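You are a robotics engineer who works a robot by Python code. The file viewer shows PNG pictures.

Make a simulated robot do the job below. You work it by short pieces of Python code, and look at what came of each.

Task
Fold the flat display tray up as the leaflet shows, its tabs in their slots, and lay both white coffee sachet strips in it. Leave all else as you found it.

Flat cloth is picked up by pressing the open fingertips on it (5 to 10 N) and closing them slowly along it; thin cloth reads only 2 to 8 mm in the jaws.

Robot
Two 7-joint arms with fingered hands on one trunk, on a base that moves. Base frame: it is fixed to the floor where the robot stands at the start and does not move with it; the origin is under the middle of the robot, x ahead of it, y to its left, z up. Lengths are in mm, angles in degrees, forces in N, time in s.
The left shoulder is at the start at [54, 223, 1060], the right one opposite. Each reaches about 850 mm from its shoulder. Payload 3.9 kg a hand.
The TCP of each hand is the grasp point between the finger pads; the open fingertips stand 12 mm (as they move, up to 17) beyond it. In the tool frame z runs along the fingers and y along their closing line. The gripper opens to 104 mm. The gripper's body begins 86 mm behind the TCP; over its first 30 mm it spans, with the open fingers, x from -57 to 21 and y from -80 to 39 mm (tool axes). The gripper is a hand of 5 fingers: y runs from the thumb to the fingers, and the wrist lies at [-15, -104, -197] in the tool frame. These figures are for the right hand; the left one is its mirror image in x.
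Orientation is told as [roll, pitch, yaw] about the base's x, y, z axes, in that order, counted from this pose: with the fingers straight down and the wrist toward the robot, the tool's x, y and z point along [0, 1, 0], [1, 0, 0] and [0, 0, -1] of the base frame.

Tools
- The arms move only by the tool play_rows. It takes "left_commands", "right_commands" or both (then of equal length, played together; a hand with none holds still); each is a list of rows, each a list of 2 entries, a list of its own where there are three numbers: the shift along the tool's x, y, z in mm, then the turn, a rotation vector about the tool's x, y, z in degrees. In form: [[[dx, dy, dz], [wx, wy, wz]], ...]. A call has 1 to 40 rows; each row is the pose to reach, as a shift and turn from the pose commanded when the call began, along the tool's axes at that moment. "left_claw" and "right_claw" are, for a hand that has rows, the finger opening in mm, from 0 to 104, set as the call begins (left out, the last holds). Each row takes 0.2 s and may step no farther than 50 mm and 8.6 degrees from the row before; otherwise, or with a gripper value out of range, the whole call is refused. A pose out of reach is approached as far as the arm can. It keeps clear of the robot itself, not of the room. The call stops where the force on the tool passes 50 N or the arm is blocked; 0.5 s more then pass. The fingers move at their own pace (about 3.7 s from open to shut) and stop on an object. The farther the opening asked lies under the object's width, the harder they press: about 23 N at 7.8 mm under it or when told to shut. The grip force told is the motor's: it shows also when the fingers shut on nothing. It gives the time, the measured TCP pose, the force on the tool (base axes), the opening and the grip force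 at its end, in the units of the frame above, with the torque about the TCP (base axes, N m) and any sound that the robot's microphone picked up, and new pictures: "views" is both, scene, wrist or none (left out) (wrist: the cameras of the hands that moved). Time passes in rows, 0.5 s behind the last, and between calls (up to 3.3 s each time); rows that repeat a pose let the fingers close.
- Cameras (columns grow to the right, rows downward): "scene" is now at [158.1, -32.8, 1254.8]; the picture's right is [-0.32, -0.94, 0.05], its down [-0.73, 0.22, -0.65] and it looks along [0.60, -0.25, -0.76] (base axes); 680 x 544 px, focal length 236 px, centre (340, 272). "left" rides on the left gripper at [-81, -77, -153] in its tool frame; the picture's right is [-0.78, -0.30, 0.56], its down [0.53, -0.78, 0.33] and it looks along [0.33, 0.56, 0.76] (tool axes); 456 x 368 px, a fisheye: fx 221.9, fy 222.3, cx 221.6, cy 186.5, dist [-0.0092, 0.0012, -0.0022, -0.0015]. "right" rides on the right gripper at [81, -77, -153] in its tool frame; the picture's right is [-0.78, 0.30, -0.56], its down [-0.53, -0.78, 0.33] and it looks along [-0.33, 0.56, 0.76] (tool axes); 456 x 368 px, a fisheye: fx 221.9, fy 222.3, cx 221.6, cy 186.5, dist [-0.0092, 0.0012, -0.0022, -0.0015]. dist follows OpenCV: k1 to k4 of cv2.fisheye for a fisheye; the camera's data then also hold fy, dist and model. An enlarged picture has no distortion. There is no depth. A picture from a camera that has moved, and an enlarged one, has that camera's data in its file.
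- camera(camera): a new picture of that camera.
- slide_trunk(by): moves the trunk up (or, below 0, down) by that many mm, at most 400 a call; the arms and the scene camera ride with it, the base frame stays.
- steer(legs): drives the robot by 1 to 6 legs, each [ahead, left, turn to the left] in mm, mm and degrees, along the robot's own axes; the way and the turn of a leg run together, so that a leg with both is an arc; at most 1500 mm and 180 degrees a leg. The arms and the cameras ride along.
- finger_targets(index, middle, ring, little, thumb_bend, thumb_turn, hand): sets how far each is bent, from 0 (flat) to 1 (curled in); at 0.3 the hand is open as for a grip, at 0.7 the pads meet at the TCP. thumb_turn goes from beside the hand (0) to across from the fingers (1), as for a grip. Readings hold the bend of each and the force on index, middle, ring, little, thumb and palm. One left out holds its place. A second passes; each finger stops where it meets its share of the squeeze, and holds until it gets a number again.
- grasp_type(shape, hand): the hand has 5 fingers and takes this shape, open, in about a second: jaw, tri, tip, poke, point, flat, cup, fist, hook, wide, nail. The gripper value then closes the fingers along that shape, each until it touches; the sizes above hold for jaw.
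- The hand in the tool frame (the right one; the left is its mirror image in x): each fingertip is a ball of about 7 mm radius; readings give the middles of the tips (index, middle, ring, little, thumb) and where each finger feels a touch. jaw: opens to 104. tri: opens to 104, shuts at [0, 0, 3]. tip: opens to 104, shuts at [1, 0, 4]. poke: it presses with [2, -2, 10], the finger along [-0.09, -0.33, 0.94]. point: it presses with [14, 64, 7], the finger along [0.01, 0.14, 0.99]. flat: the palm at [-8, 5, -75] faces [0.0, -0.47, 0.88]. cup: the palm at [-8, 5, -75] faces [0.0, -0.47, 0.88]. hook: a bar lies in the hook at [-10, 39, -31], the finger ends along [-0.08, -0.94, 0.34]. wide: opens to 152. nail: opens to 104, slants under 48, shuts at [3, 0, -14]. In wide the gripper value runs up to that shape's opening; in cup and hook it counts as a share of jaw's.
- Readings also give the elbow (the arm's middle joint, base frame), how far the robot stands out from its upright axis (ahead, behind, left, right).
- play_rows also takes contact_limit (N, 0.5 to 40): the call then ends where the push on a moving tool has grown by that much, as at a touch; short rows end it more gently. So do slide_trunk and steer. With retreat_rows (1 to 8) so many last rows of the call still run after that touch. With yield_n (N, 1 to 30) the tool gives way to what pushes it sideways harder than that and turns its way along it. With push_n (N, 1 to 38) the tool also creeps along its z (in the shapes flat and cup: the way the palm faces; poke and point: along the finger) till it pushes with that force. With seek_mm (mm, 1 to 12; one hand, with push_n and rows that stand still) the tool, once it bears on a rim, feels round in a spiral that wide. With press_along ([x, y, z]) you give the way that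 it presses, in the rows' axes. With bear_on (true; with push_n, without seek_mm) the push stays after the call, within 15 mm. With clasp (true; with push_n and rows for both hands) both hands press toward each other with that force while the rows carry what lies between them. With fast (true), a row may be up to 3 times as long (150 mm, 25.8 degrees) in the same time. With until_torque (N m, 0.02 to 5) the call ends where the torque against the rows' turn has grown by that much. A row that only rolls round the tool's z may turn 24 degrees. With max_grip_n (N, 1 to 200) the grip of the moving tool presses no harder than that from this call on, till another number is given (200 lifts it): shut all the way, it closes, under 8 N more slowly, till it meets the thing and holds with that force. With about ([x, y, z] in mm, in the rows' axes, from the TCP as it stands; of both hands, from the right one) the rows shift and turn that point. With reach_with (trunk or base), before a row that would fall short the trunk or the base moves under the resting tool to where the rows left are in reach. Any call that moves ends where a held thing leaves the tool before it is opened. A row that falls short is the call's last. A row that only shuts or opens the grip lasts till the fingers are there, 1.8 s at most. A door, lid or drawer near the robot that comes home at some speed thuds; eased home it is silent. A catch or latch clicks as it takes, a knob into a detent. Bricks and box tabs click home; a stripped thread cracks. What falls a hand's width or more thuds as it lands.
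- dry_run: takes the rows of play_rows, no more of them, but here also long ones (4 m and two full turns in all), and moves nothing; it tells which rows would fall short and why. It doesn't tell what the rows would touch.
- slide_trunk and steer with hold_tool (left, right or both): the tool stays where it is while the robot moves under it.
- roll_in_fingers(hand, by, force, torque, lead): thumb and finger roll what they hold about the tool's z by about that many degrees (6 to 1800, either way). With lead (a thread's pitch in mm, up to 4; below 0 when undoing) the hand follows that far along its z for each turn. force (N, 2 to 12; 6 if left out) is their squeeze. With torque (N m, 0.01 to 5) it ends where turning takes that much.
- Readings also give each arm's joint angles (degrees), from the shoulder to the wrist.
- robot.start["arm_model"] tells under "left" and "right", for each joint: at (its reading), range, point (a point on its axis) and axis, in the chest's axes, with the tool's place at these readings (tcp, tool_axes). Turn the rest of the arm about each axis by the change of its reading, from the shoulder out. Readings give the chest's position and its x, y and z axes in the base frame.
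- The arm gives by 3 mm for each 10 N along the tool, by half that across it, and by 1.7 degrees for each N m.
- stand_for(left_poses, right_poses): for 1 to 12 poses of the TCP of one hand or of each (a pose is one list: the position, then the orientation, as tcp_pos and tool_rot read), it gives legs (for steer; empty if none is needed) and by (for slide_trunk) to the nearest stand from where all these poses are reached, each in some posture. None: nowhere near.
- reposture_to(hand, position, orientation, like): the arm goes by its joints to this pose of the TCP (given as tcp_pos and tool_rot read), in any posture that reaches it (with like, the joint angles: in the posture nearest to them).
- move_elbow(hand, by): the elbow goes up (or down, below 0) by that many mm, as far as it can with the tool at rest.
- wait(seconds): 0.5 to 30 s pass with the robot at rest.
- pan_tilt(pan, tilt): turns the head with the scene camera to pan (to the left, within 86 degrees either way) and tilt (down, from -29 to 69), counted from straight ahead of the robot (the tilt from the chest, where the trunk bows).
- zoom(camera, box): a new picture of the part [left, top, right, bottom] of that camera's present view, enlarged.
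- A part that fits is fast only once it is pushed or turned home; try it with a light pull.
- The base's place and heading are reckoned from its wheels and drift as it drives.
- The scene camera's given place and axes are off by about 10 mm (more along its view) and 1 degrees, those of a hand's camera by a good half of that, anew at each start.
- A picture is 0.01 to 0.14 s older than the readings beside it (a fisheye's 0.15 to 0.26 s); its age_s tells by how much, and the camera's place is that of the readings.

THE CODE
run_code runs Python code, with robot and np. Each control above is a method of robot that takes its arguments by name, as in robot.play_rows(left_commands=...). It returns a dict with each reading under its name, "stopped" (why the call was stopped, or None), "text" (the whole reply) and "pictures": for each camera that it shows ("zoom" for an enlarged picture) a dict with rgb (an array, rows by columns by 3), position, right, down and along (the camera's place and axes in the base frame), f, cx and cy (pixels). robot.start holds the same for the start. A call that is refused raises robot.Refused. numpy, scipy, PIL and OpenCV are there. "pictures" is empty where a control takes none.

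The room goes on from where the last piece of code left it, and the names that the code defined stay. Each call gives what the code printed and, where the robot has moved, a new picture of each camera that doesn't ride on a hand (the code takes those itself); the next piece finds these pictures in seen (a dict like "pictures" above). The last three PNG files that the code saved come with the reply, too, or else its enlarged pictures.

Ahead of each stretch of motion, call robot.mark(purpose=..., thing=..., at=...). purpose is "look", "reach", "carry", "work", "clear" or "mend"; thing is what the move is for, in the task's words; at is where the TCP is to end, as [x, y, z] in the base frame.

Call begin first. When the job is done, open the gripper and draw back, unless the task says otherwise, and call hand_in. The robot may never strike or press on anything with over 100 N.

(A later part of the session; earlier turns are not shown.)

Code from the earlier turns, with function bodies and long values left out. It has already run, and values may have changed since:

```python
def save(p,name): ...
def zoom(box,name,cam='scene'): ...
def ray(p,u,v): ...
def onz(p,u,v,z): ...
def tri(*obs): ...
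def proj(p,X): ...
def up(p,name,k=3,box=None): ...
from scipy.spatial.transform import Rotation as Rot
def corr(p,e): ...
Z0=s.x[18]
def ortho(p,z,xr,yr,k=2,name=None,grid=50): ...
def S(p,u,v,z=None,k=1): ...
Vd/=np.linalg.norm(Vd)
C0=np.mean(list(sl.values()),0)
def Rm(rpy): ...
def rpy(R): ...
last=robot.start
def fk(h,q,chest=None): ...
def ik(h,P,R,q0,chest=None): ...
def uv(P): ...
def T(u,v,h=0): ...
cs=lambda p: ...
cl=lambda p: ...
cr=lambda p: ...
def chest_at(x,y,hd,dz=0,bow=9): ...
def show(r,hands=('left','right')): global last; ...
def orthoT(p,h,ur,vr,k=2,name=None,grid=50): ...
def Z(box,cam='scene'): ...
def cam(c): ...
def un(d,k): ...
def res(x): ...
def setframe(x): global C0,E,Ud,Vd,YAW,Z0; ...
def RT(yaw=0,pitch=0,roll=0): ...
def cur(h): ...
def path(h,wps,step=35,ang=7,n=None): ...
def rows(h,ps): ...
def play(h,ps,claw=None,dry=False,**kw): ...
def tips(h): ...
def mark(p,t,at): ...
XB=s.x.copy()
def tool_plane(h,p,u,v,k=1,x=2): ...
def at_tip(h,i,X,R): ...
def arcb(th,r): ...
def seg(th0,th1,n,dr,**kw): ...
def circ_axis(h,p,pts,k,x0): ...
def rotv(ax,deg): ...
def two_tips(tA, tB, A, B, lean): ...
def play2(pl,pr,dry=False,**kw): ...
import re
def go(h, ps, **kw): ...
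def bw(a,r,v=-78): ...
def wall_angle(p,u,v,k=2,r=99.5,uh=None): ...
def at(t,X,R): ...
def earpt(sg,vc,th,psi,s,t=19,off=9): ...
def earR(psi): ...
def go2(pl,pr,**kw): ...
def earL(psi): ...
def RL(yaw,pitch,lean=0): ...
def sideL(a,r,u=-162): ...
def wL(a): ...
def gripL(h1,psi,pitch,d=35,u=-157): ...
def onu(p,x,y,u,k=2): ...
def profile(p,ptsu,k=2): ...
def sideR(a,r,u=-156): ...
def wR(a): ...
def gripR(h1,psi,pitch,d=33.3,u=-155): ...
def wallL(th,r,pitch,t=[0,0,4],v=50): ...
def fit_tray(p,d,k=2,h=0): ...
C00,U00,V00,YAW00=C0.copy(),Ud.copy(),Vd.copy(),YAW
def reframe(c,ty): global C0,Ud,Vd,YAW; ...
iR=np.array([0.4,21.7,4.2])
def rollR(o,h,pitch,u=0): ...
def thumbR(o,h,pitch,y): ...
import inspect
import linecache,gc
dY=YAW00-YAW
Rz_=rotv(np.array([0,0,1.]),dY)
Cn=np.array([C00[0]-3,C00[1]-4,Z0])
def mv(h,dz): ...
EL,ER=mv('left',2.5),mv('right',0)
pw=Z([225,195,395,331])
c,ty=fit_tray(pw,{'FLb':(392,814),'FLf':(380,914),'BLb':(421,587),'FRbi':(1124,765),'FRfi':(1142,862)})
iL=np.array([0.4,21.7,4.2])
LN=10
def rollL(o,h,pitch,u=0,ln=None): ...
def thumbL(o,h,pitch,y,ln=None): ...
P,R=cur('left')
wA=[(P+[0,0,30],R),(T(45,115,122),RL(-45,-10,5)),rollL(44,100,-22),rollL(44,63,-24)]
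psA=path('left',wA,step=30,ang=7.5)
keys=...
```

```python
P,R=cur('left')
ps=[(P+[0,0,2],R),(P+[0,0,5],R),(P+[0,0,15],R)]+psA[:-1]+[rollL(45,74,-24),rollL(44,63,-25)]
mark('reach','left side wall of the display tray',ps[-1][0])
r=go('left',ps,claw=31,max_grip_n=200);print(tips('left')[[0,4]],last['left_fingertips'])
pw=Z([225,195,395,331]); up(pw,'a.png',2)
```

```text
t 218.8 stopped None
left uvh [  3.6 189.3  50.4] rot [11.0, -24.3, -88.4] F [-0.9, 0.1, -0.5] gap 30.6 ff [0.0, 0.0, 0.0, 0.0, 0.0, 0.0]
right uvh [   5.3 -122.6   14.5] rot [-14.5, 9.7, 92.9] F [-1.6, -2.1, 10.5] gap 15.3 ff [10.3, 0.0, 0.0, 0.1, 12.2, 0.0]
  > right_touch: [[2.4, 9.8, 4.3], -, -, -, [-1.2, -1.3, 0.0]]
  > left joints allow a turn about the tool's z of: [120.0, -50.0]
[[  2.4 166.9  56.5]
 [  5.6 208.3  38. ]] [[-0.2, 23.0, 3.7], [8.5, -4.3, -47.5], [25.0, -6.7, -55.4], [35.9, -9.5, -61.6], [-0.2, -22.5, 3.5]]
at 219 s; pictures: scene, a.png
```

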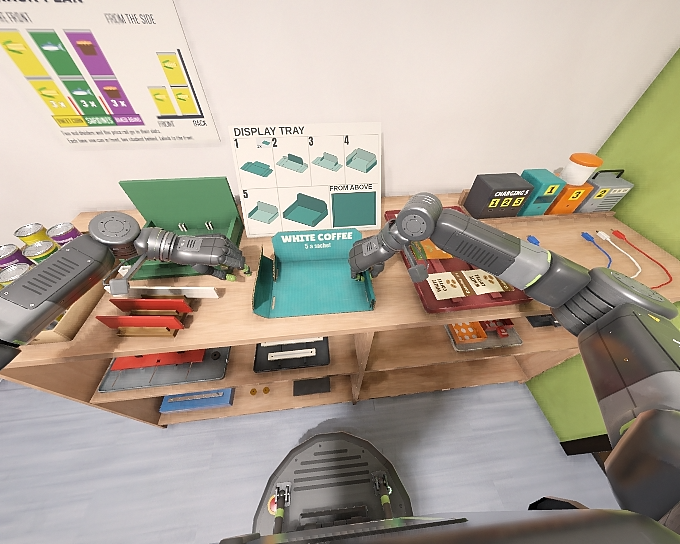

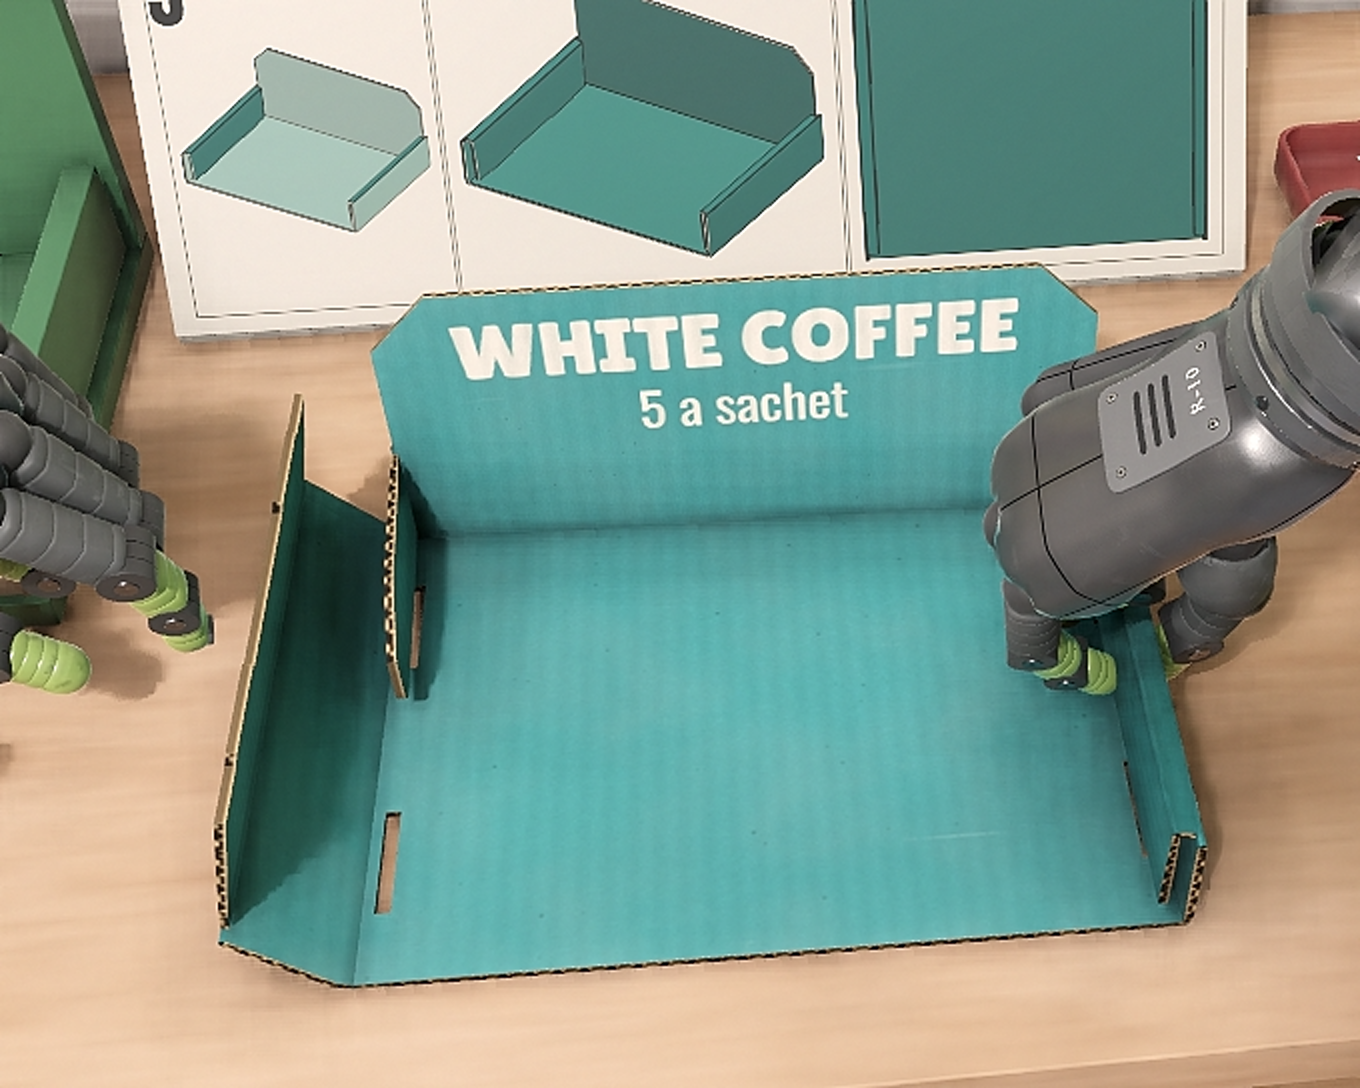

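```python
iL=np.array([0,22.2,4.0])
key=[(35,62,-27),(18.2,65,-27),(0.6,63,-27),(-13.7,57.4,-27),(-25.9,52.6,-27),(-33.5,46.2,-23)]
ps=path('left',[rollL(*k) for k in key],step=8)
mark('work','left side wall of the display tray',ps[-1][0])
go('left',ps);print(tips('left')[[0,4]],last['left_fingertips'])
pw=Z([215,215,345,319]); up(pw,'a.png',2); up(cam('right'),'b.png',2)
```

```text
t 221.5 stopped None
left uvh [ -2.9 109.   42.1] rot [10.8, -22.8, -88.0] F [-0.6, 1.5, 2.7] gap 28.3 ff [2.3, 0.0, 0.0, 0.0, 0.0, 0.1]
right uvh [   5.4 -122.7   14.5] rot [-14.5, 9.7, 92.9] F [-1.2, -2.7, 9.9] gap 15.7 ff [11.6, 0.2, 0.0, 0.0, 12.7, 0.1]
  > left_touch: [[-2.0, 24.7, 12.8], -, -, -, -]
  > right_touch: [[2.1, 10.5, 3.5], -, -, -, [-0.8, -1.0, -0.1]]
  > left joints allow a turn about the tool's z of: [130.0, -40.0]
[[ -3.8  85.4  46.4]
 [ -1.  128.3  30.2]] [[-0.2, 23.4, 5.3], [8.5, -4.3, -47.5], [25.0, -6.7, -55.4], [35.9, -9.5, -61.6], [-0.2, -22.5, 3.5]]
at 222 s; pictures: scene, a.png, b.png
```

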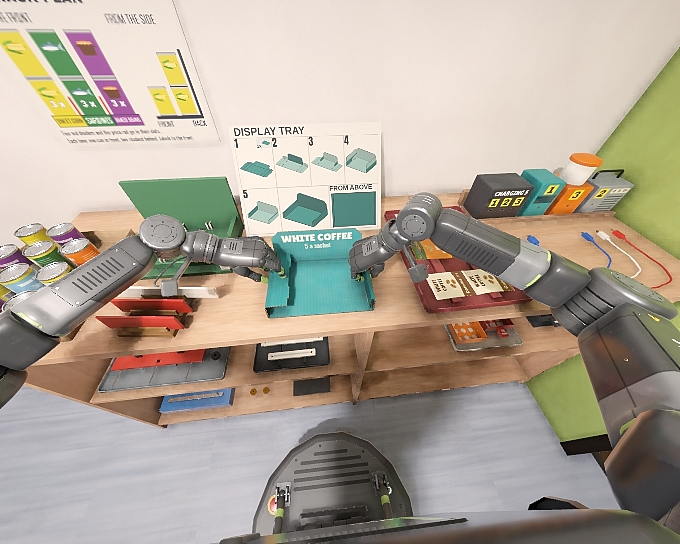

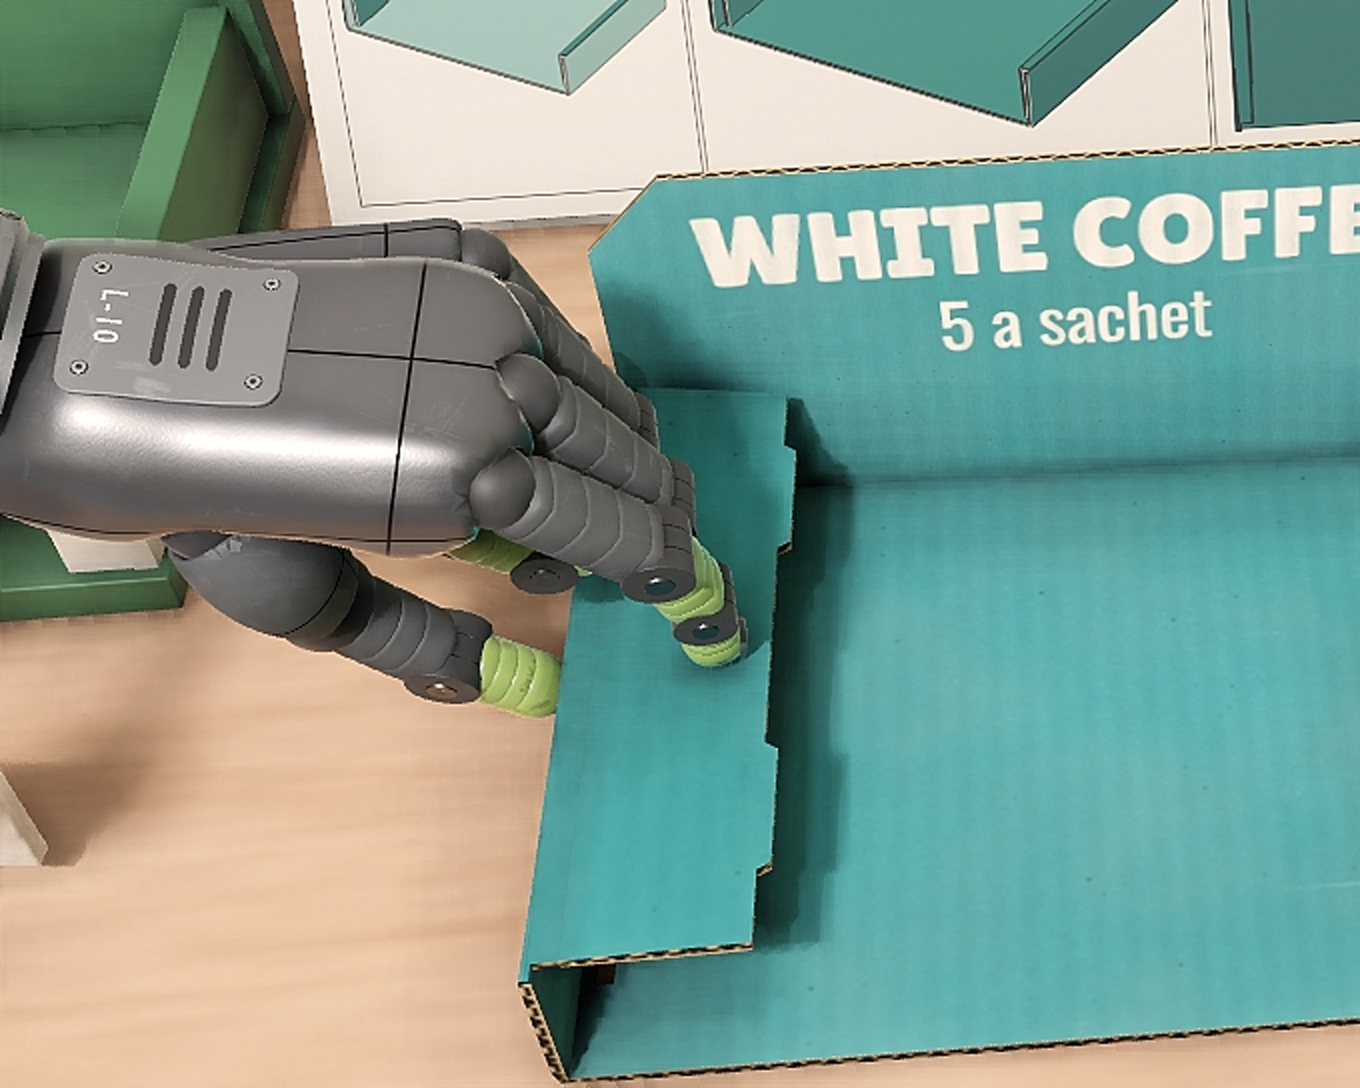

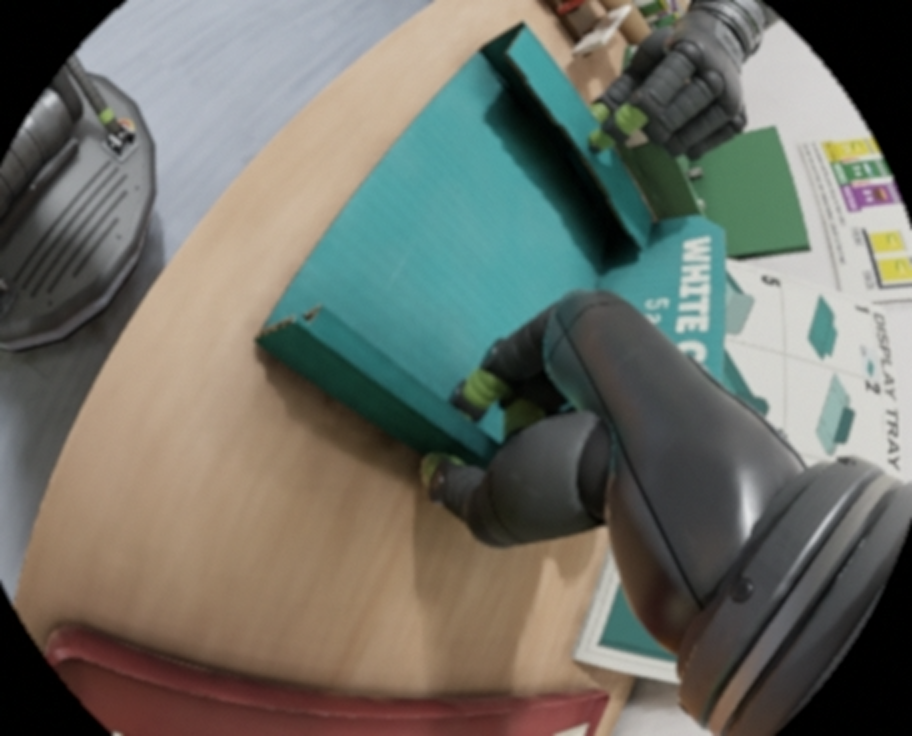

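```python
profile(cs(pw),[(570,1077,-89.7),(530,985,-91.3),(518,985,-91.3),(535,965,-86.5),(752,944,-83.7)])
ps=[thumbL(9.5,np.interp(t,[0,1],[28,21]),np.interp(t,[0,1],[-23,-1]),np.interp(t,[0,.5,1],[-24,-22,-21])) for t in np.linspace(0,1,8)[1:]]
ps+=[thumbL(np.interp(t,[0,1],[9.5,10]),np.interp(t,[0,1],[21,15.5]),np.interp(t,[0,1],[-1,10]),np.interp(t,[0,1],[-21,-18])) for t in np.linspace(0,1,5)[1:]]
mark('work','left side wall of the display tray',ps[-1][0])
go('left',ps,claw=21);print(tips('left')[[0,4]],last['left_fingertips'],last['left_torque'])
pp=Z([255,290,295,322]); up(pp,'a.png',2); pw=Z([225,240,335,328]); up(pw,'b.png',2)
```

```text
[[-89.7 119.9   2.6]
 [-91.3 119.7  42. ]
 [-91.3 122.1  42.3]
 [-86.5 119.2  42.1]
 [-83.7  75.1  40.3]]
len [39.4  2.4  2.9 44.1] dir [  90.3    7.2 -175.4 -177.7]
t 224.3 stopped None
left uvh [  1.7 111.1  22.5] rot [10.3, 9.1, -82.2] F [-2.0, -3.3, 13.2] gap 22.1 ff [13.4, 0.1, 0.0, 0.0, 6.5, 0.0]
right uvh [   3.8 -123.1   15.7] rot [-14.6, 9.6, 92.8] F [-1.2, -0.6, 9.0] gap 15.1 ff [11.3, 0.1, 0.0, 0.0, 10.8, 0.0]
  > left_touch: [[-1.2, 12.0, 6.1], -, -, -, [-0.9, -10.2, 2.6]]
  > right_touch: [[0.9, 10.2, 4.0], -, -, -, [-1.5, -0.3, -1.0]]
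  > left joints allow a turn about the tool's z of: [150.0, -120.0]
[[  0.8  96.6  17. ]
 [  1.2 128.6  23. ]] [[-1.8, 15.1, 2.9], [8.9, -3.1, -56.0], [25.3, -5.2, -62.8], [37.5, -6.0, -68.4], [-0.4, -17.4, 2.3]] [-0.13, -0.02, -0.03]
at 224 s; pictures: scene, a.png, b.png
```

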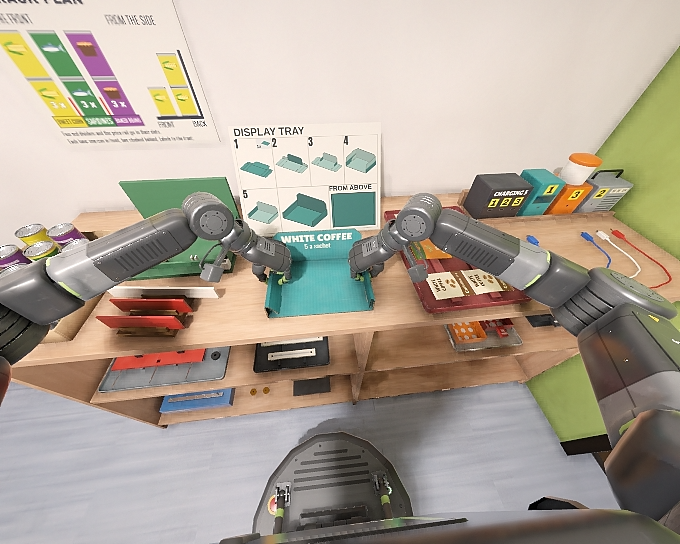

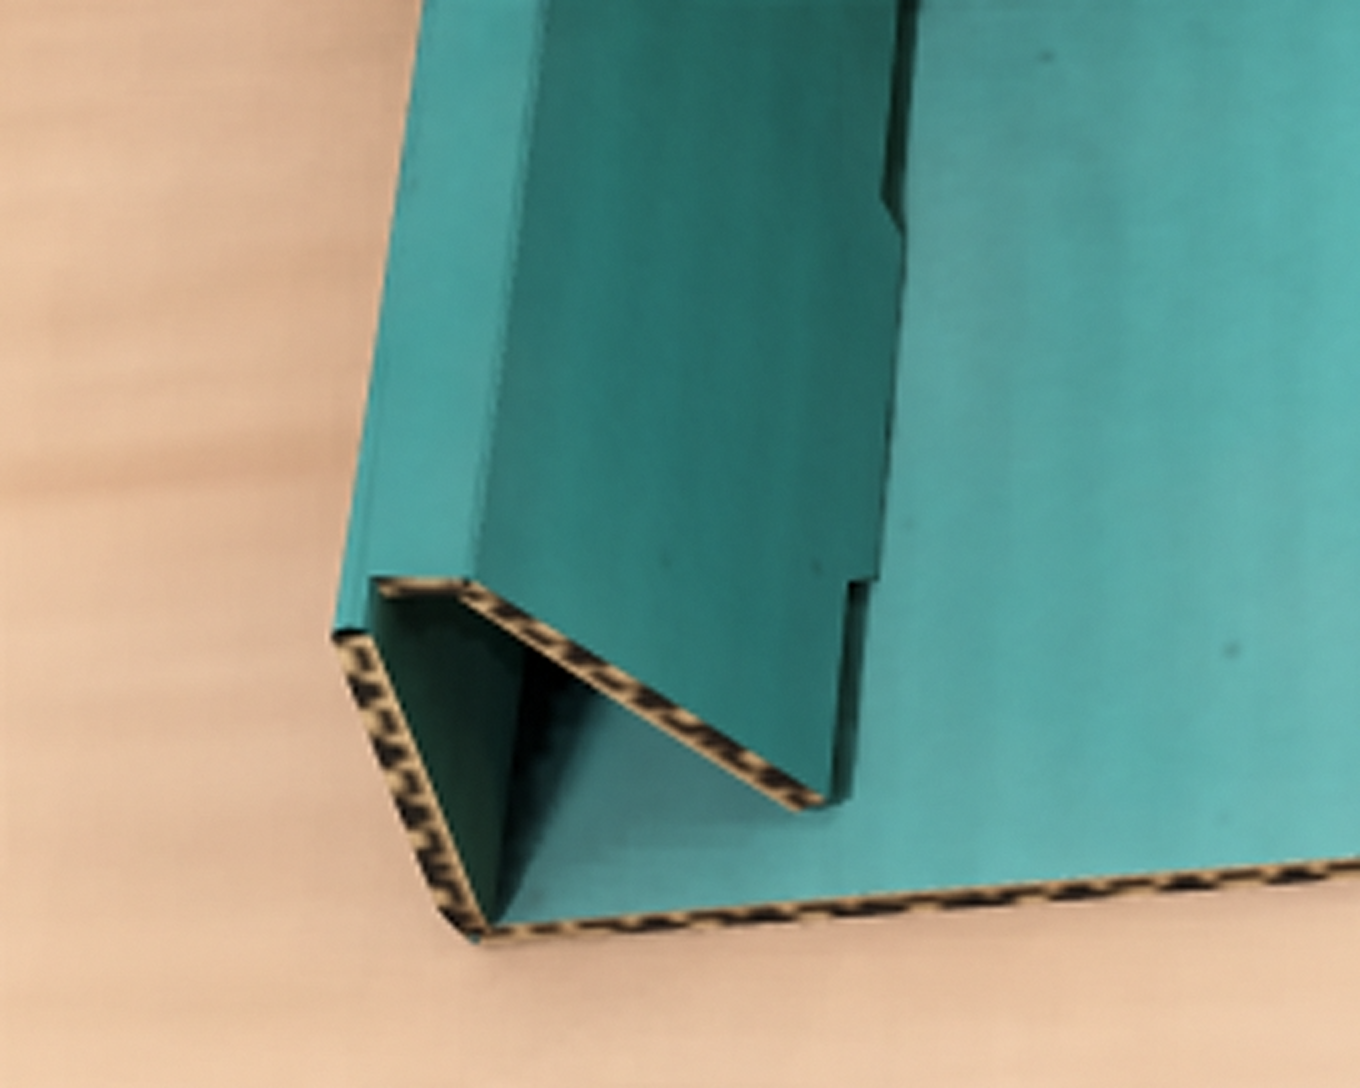

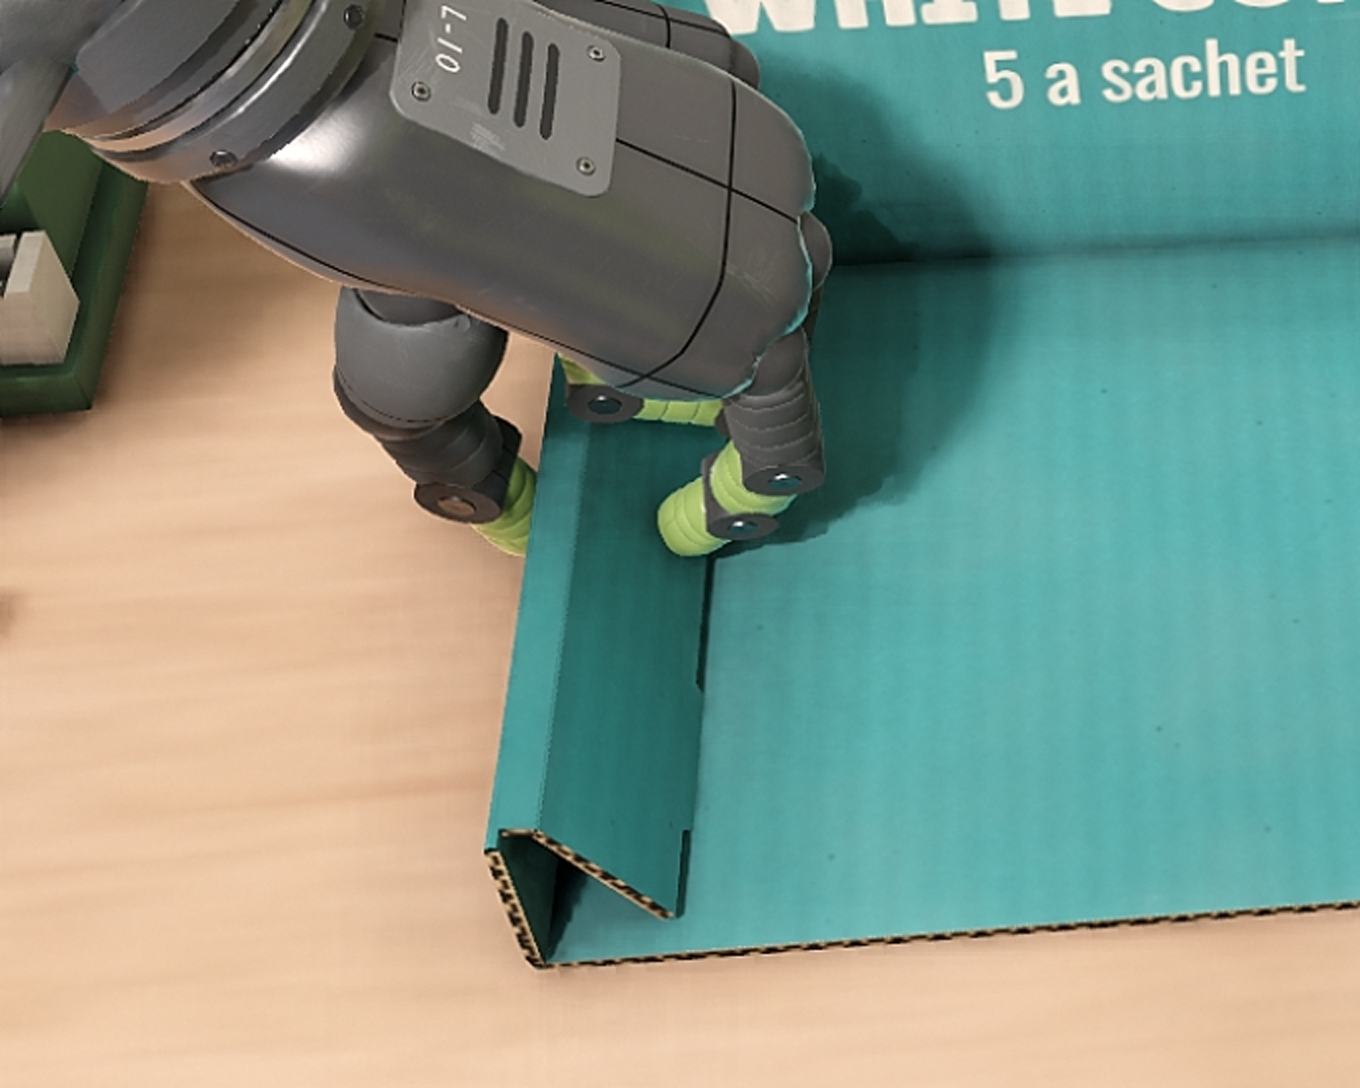

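```python
profile(cs(pp),[(497,922,-89.7),(368,633,-91.3),(333,637,-91.3),(375,577,-86.5),(474,578,-86.5),(828,801,-83.7),(799,810,-83.7)])
P,R=cur('left');d=-1.0*Vd-np.array([0,0,1.5])
mark('work','tabs of the left side wall',P+d-[0,0,2])
go('left',[(P+d*.5,None),(P+d,None)],claw=24.5);print(tips('left')[[0,4]],last['left_fingertips'],last['left_torque'])
pp=Z([255,290,295,322]); up(pp,'a.png',2); pw=Z([225,240,335,328]); up(pw,'b.png',2)
```

```text
[[-89.7 119.8   2.4]
 [-91.3 119.8  42.8]
 [-91.3 122.2  42.6]
 [-86.5 120.   42.3]
 [-86.5 113.6  41.4]
 [-83.7  96.3   5.9]
 [-83.7  98.5   4.9]]
len [40.3  2.4  2.2  6.5 39.5  2.4] dir [  90.    -4.7 -172.9 -171.8 -116.   -22.6]
t 225.9 stopped None
left uvh [  2.4 110.4  17.5] rot [10.2, 9.3, -82.4] F [0.7, -3.6, 7.6] gap 25.6 ff [6.3, 0.1, 0.1, 0.0, 0.8, 0.0]
right uvh [   4.2 -122.8   15.7] rot [-14.5, 9.6, 92.8] F [-1.4, 0.6, 9.4] gap 15.2 ff [11.8, 0.0, 0.0, 0.0, 10.5, 0.0]
  > left_touch: [[-1.2, 13.2, 6.1], -, -, -, [0.1, -13.1, 1.7]]
  > right_touch: [[0.7, 10.5, 4.4], -, -, -, [-0.7, -0.7, 0.2]]
  > left joints allow a turn about the tool's z of: [150.0, -120.0]
[[  4.2  94.2  11.8]
 [  1.9 131.1  18. ]] [[0.8, 16.9, 3.2], [8.9, -2.4, -58.7], [24.9, -4.1, -65.1], [36.3, -6.0, -70.4], [-0.5, -20.5, 2.8]] [-0.1, -0.04, 0.02]
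at 226 s; pictures: scene, a.png, b.png
```

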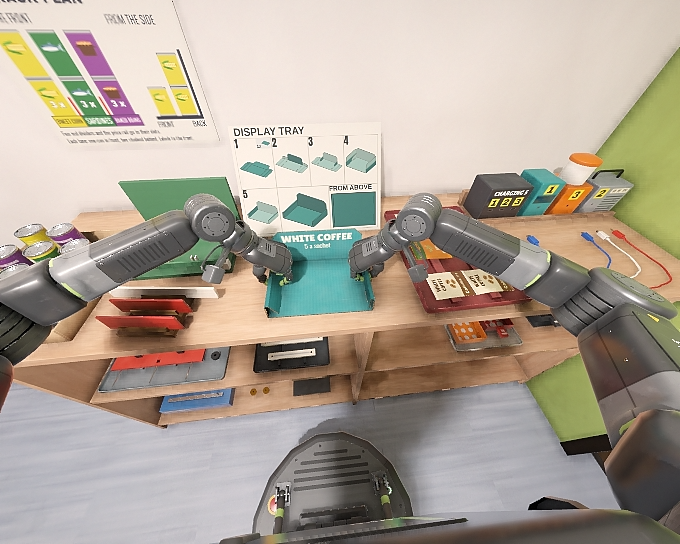

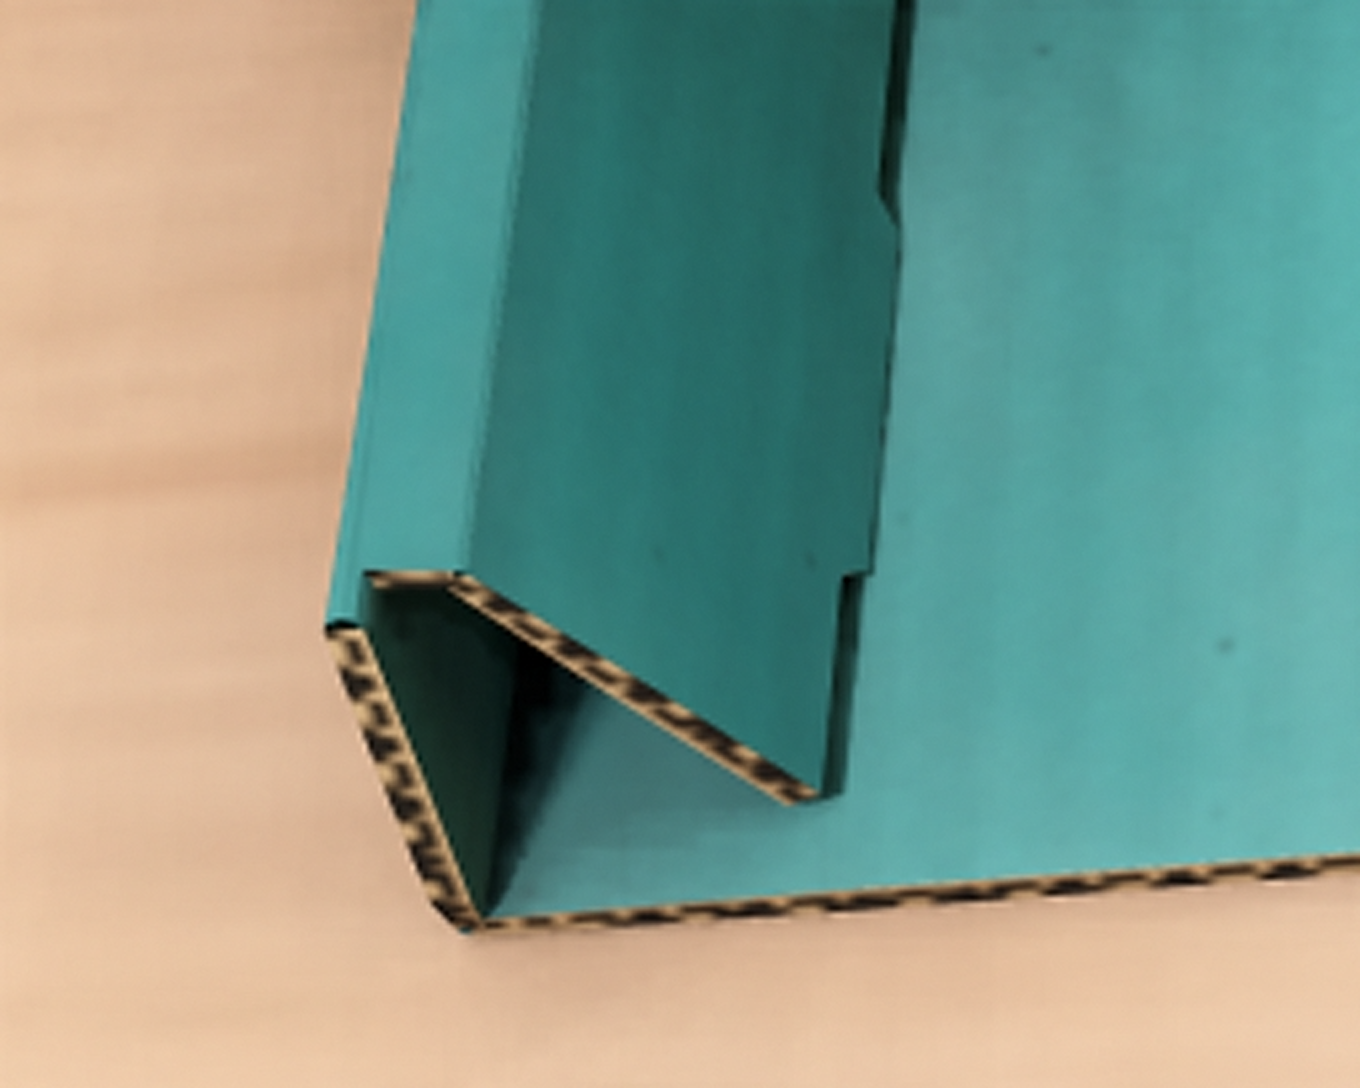

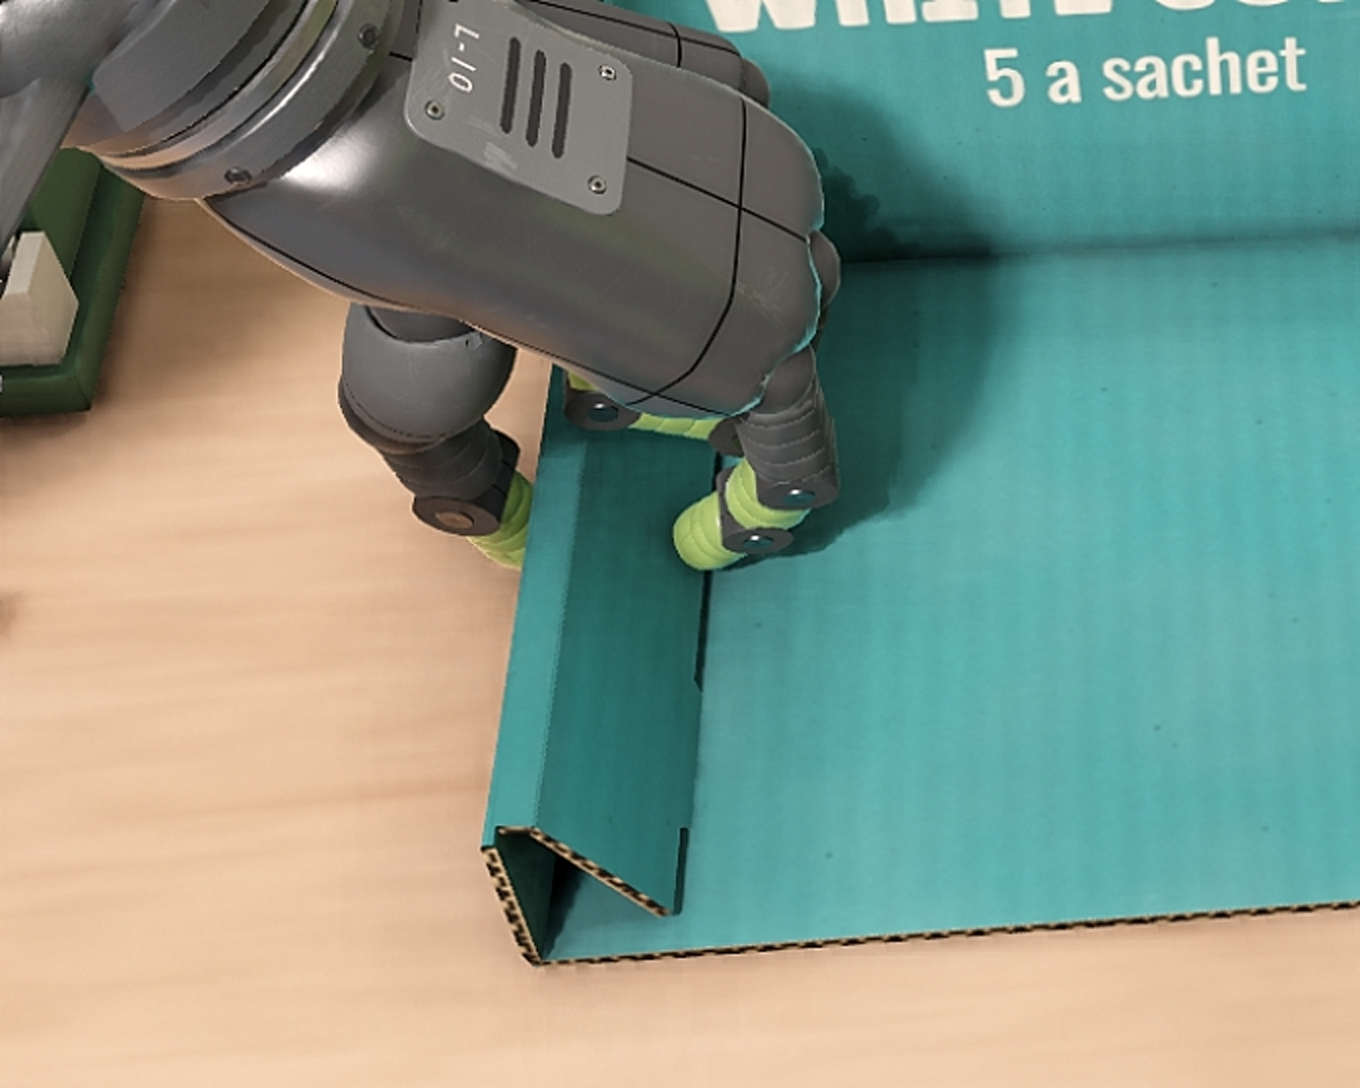

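```python
def st(h): print(tips(h)[[0,4]],last[h+'_torque'],last[h+'_fingertips'][0],last[h+'_fingertips'][4],last[h+'_bend'],last[h+'_grasp_force'])
P,R=cur('left');Q=(P+8.0*Vd+[0,0,1.0],RL(-90,0,12))
mark('work','tabs of the left side wall',Q[0]+7*Vd)
go('left',[(P,None)]+path('left',[Q],n=6)+[Q],claw=0);st('left')
if last['left_finger forces'][0]>13:
    R0_=RL(-90,0,12);Rn=RL(-90,-18,16); w=np.degrees(Rot.from_matrix(R0_.T@Rn).as_rotvec())
    rw=[[[0,-6.0*k/6,-2.2*k/6],list(w*k/6)] for k in range(1,7)];rw+=[rw[-1]]*2
    r=robot.play_rows(left_commands=rw,about=[0,4,3]);show(r);st('left')
pp=Z([255,290,295,322]); up(pp,'a.png',2); pw=Z([225,240,335,328]); up(pw,'b.png',2)
```

```text
t 228.1 stopped None
left uvh [  1.9 116.5  16.9] rot [12.1, 0.2, -83.8] F [-0.3, -5.5, 4.5] gap 22.9 ff [16.1, 0.0, 0.1, 0.0, 10.2, 0.1]
right uvh [   3.7 -121.4   14.4] rot [-14.5, 9.5, 92.8] F [-0.5, 1.4, 8.1] gap 15.6 ff [13.3, 0.1, 0.0, 0.0, 9.7, 0.1]
  > left_touch: [[-0.8, 13.6, 5.0], -, -, -, [-1.2, -8.4, 0.3]]
  > right_touch: [[0.6, 11.1, 5.5], -, -, -, [-0.9, 0.1, 0.0]]
  > left joints allow a turn about the tool's z of: [150.0, -130.0]
[[  2.2  99.   13.9]
 [  1.2 129.8  15.3]] [-0.11, 0.02, -0.03] [-0.4, 17.5, 2.9] [-1.1, -13.3, 1.5] [0.62, 0.98, 1.0, 1.0, 0.62, 1.0] 18.4
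t 229.9 stopped None
left uvh [  1.1 122.5  17.3] rot [16.6, -16.5, -88.9] F [1.9, -8.7, 0.7] gap 20.7 ff [20.8, 0.1, 0.1, 0.0, 15.0, 0.0]
right uvh [   3.5 -120.4   16.2] rot [-14.4, 9.3, 93.0] F [-1.2, 4.9, 9.7] gap 16.4 ff [16.2, 0.1, 0.0, 0.0, 8.6, 0.0]
  > left_mean force: [0.65, -7.96, 1.19]
  > left_touch: [[-2.2, 15.1, 4.6], -, -, -, [-0.9, -4.2, 1.1]]
  > right_mean force: [-1.09, 4.92, 9.22]
  > right_touch: [[0.8, 12.8, 4.4], -, -, -, [-1.4, 1.3, -1.0]]
  > left joints allow a turn about the tool's z of: [140.0, -30.0]
[[ -0.1 103.5  19. ]
 [  0.6 131.   15. ]] [0.08, 0.02, 0.04] [-0.6, 18.7, 3.8] [-1.1, -8.7, -0.5] [0.6, 1.0, 1.0, 1.0, 0.64, 1.0] 23.0
at 230 s; pictures: scene, a.png, b.png
```

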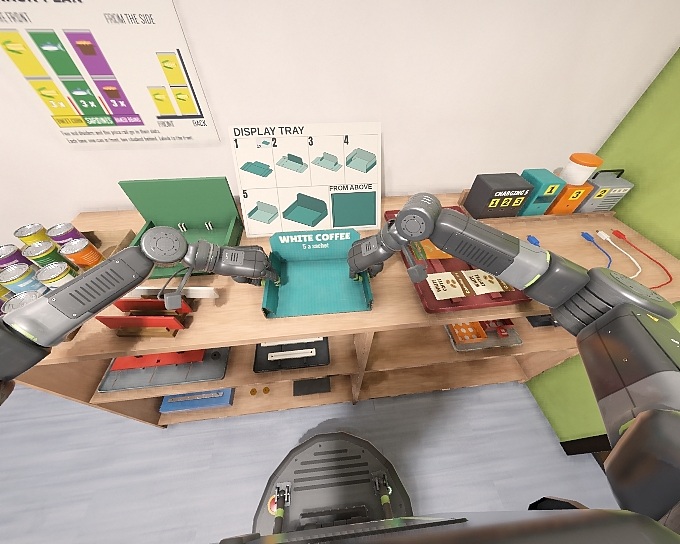

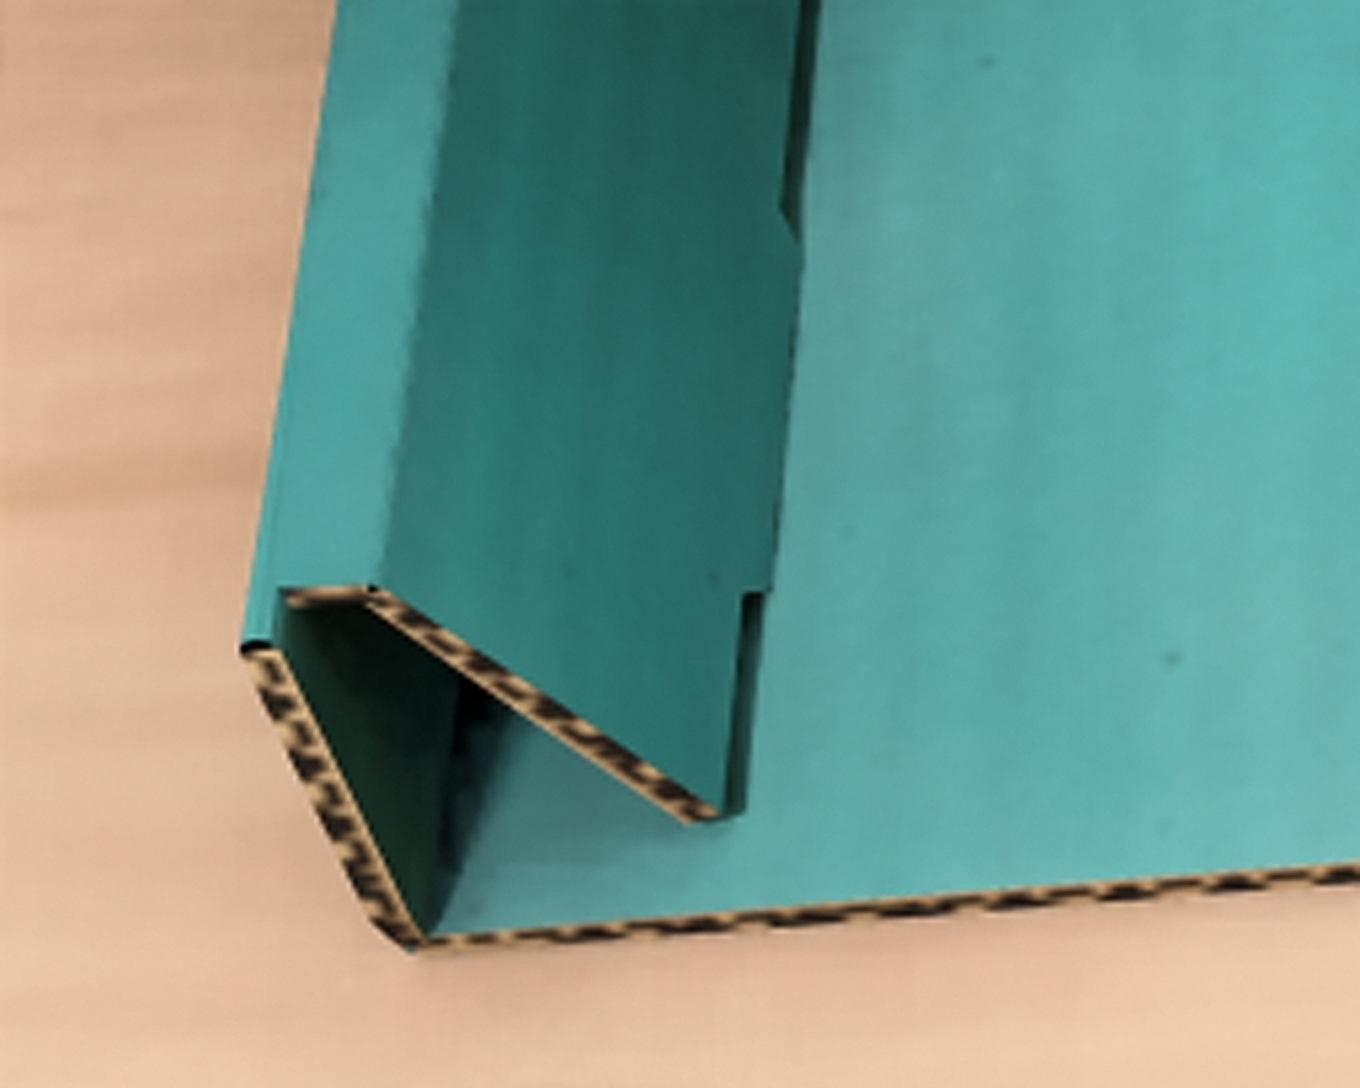

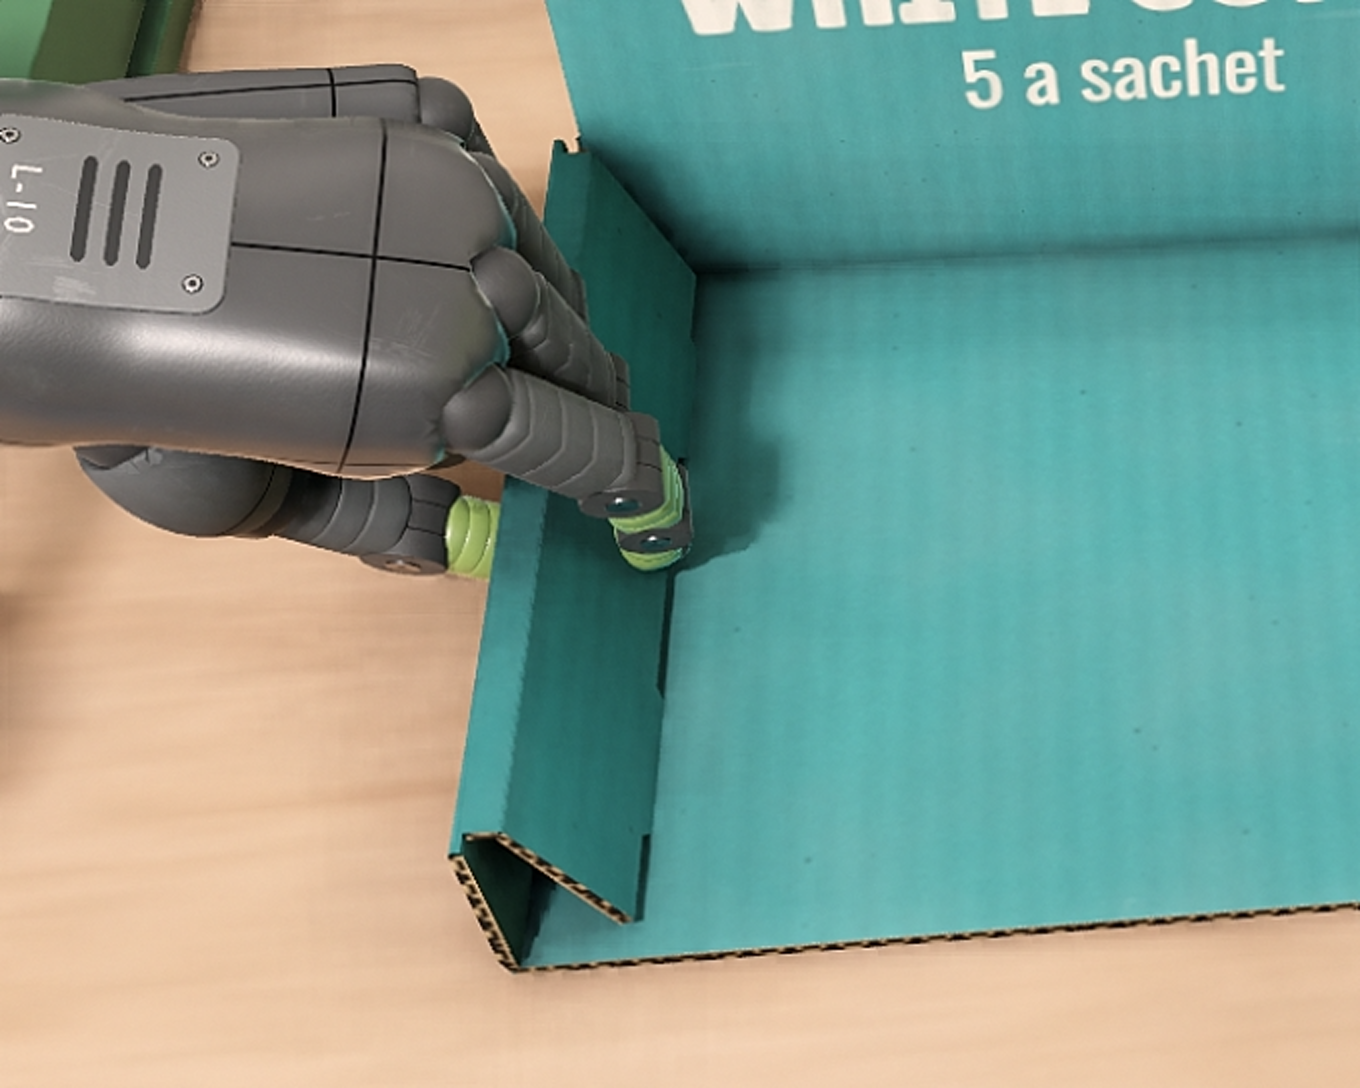

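```python
P,R=cur('left')
R0_=RL(-90,-18,16);Rn=RL(-90,-29,14); w=np.degrees(Rot.from_matrix(R0_.T@Rn).as_rotvec()); d=R0_.T@np.array([0,0,1.2])
mark('work','tabs of the left side wall',P+[0,0,1])
rw=[[list(d*k/4),list(w*k/4)] for k in range(1,5)];rw+=[rw[-1]]*2
r=robot.play_rows(left_commands=rw,about=[0,5,2],left_claw=0);show(r);st('left')
pp=Z([255,290,295,322]); up(pp,'a.png',2); pw=Z([130,200,310,344]); up(pw,'b.png',2)
```

```text
t 231.3 stopped None
left uvh [  1.8 125.   16.4] rot [15.9, -27.2, -91.2] F [0.5, -5.1, 2.7] gap 20.9 ff [21.6, 0.0, 0.1, 0.1, 19.3, 0.0]
right uvh [   3.5 -119.9   16.2] rot [-14.5, 9.3, 93.0] F [-1.4, 4.4, 8.6] gap 16.5 ff [16.7, 0.1, 0.0, 0.1, 8.8, 0.0]
  > left_mean force: [1.38, -5.78, 2.31]
  > left_touch: [[-1.7, 14.9, 4.0], -, -, -, [-0.9, -3.9, 2.1]]
  > right_mean force: [-0.95, 3.85, 9.24]
  > right_touch: [[2.5, 13.4, 5.2], -, -, -, [-1.8, 2.1, -1.4]]
  > left joints allow a turn about the tool's z of: [120.0, -40.0]
[[ -0.1 106.8  21.6]
 [  1.6 133.   12.6]] [0.27, 0.01, 0.04] [-0.6, 18.7, 3.8] [-1.1, -8.7, -0.5] [0.6, 1.0, 1.0, 1.0, 0.64, 1.0] 23.3
at 231 s; pictures: scene, a.png, b.png
```

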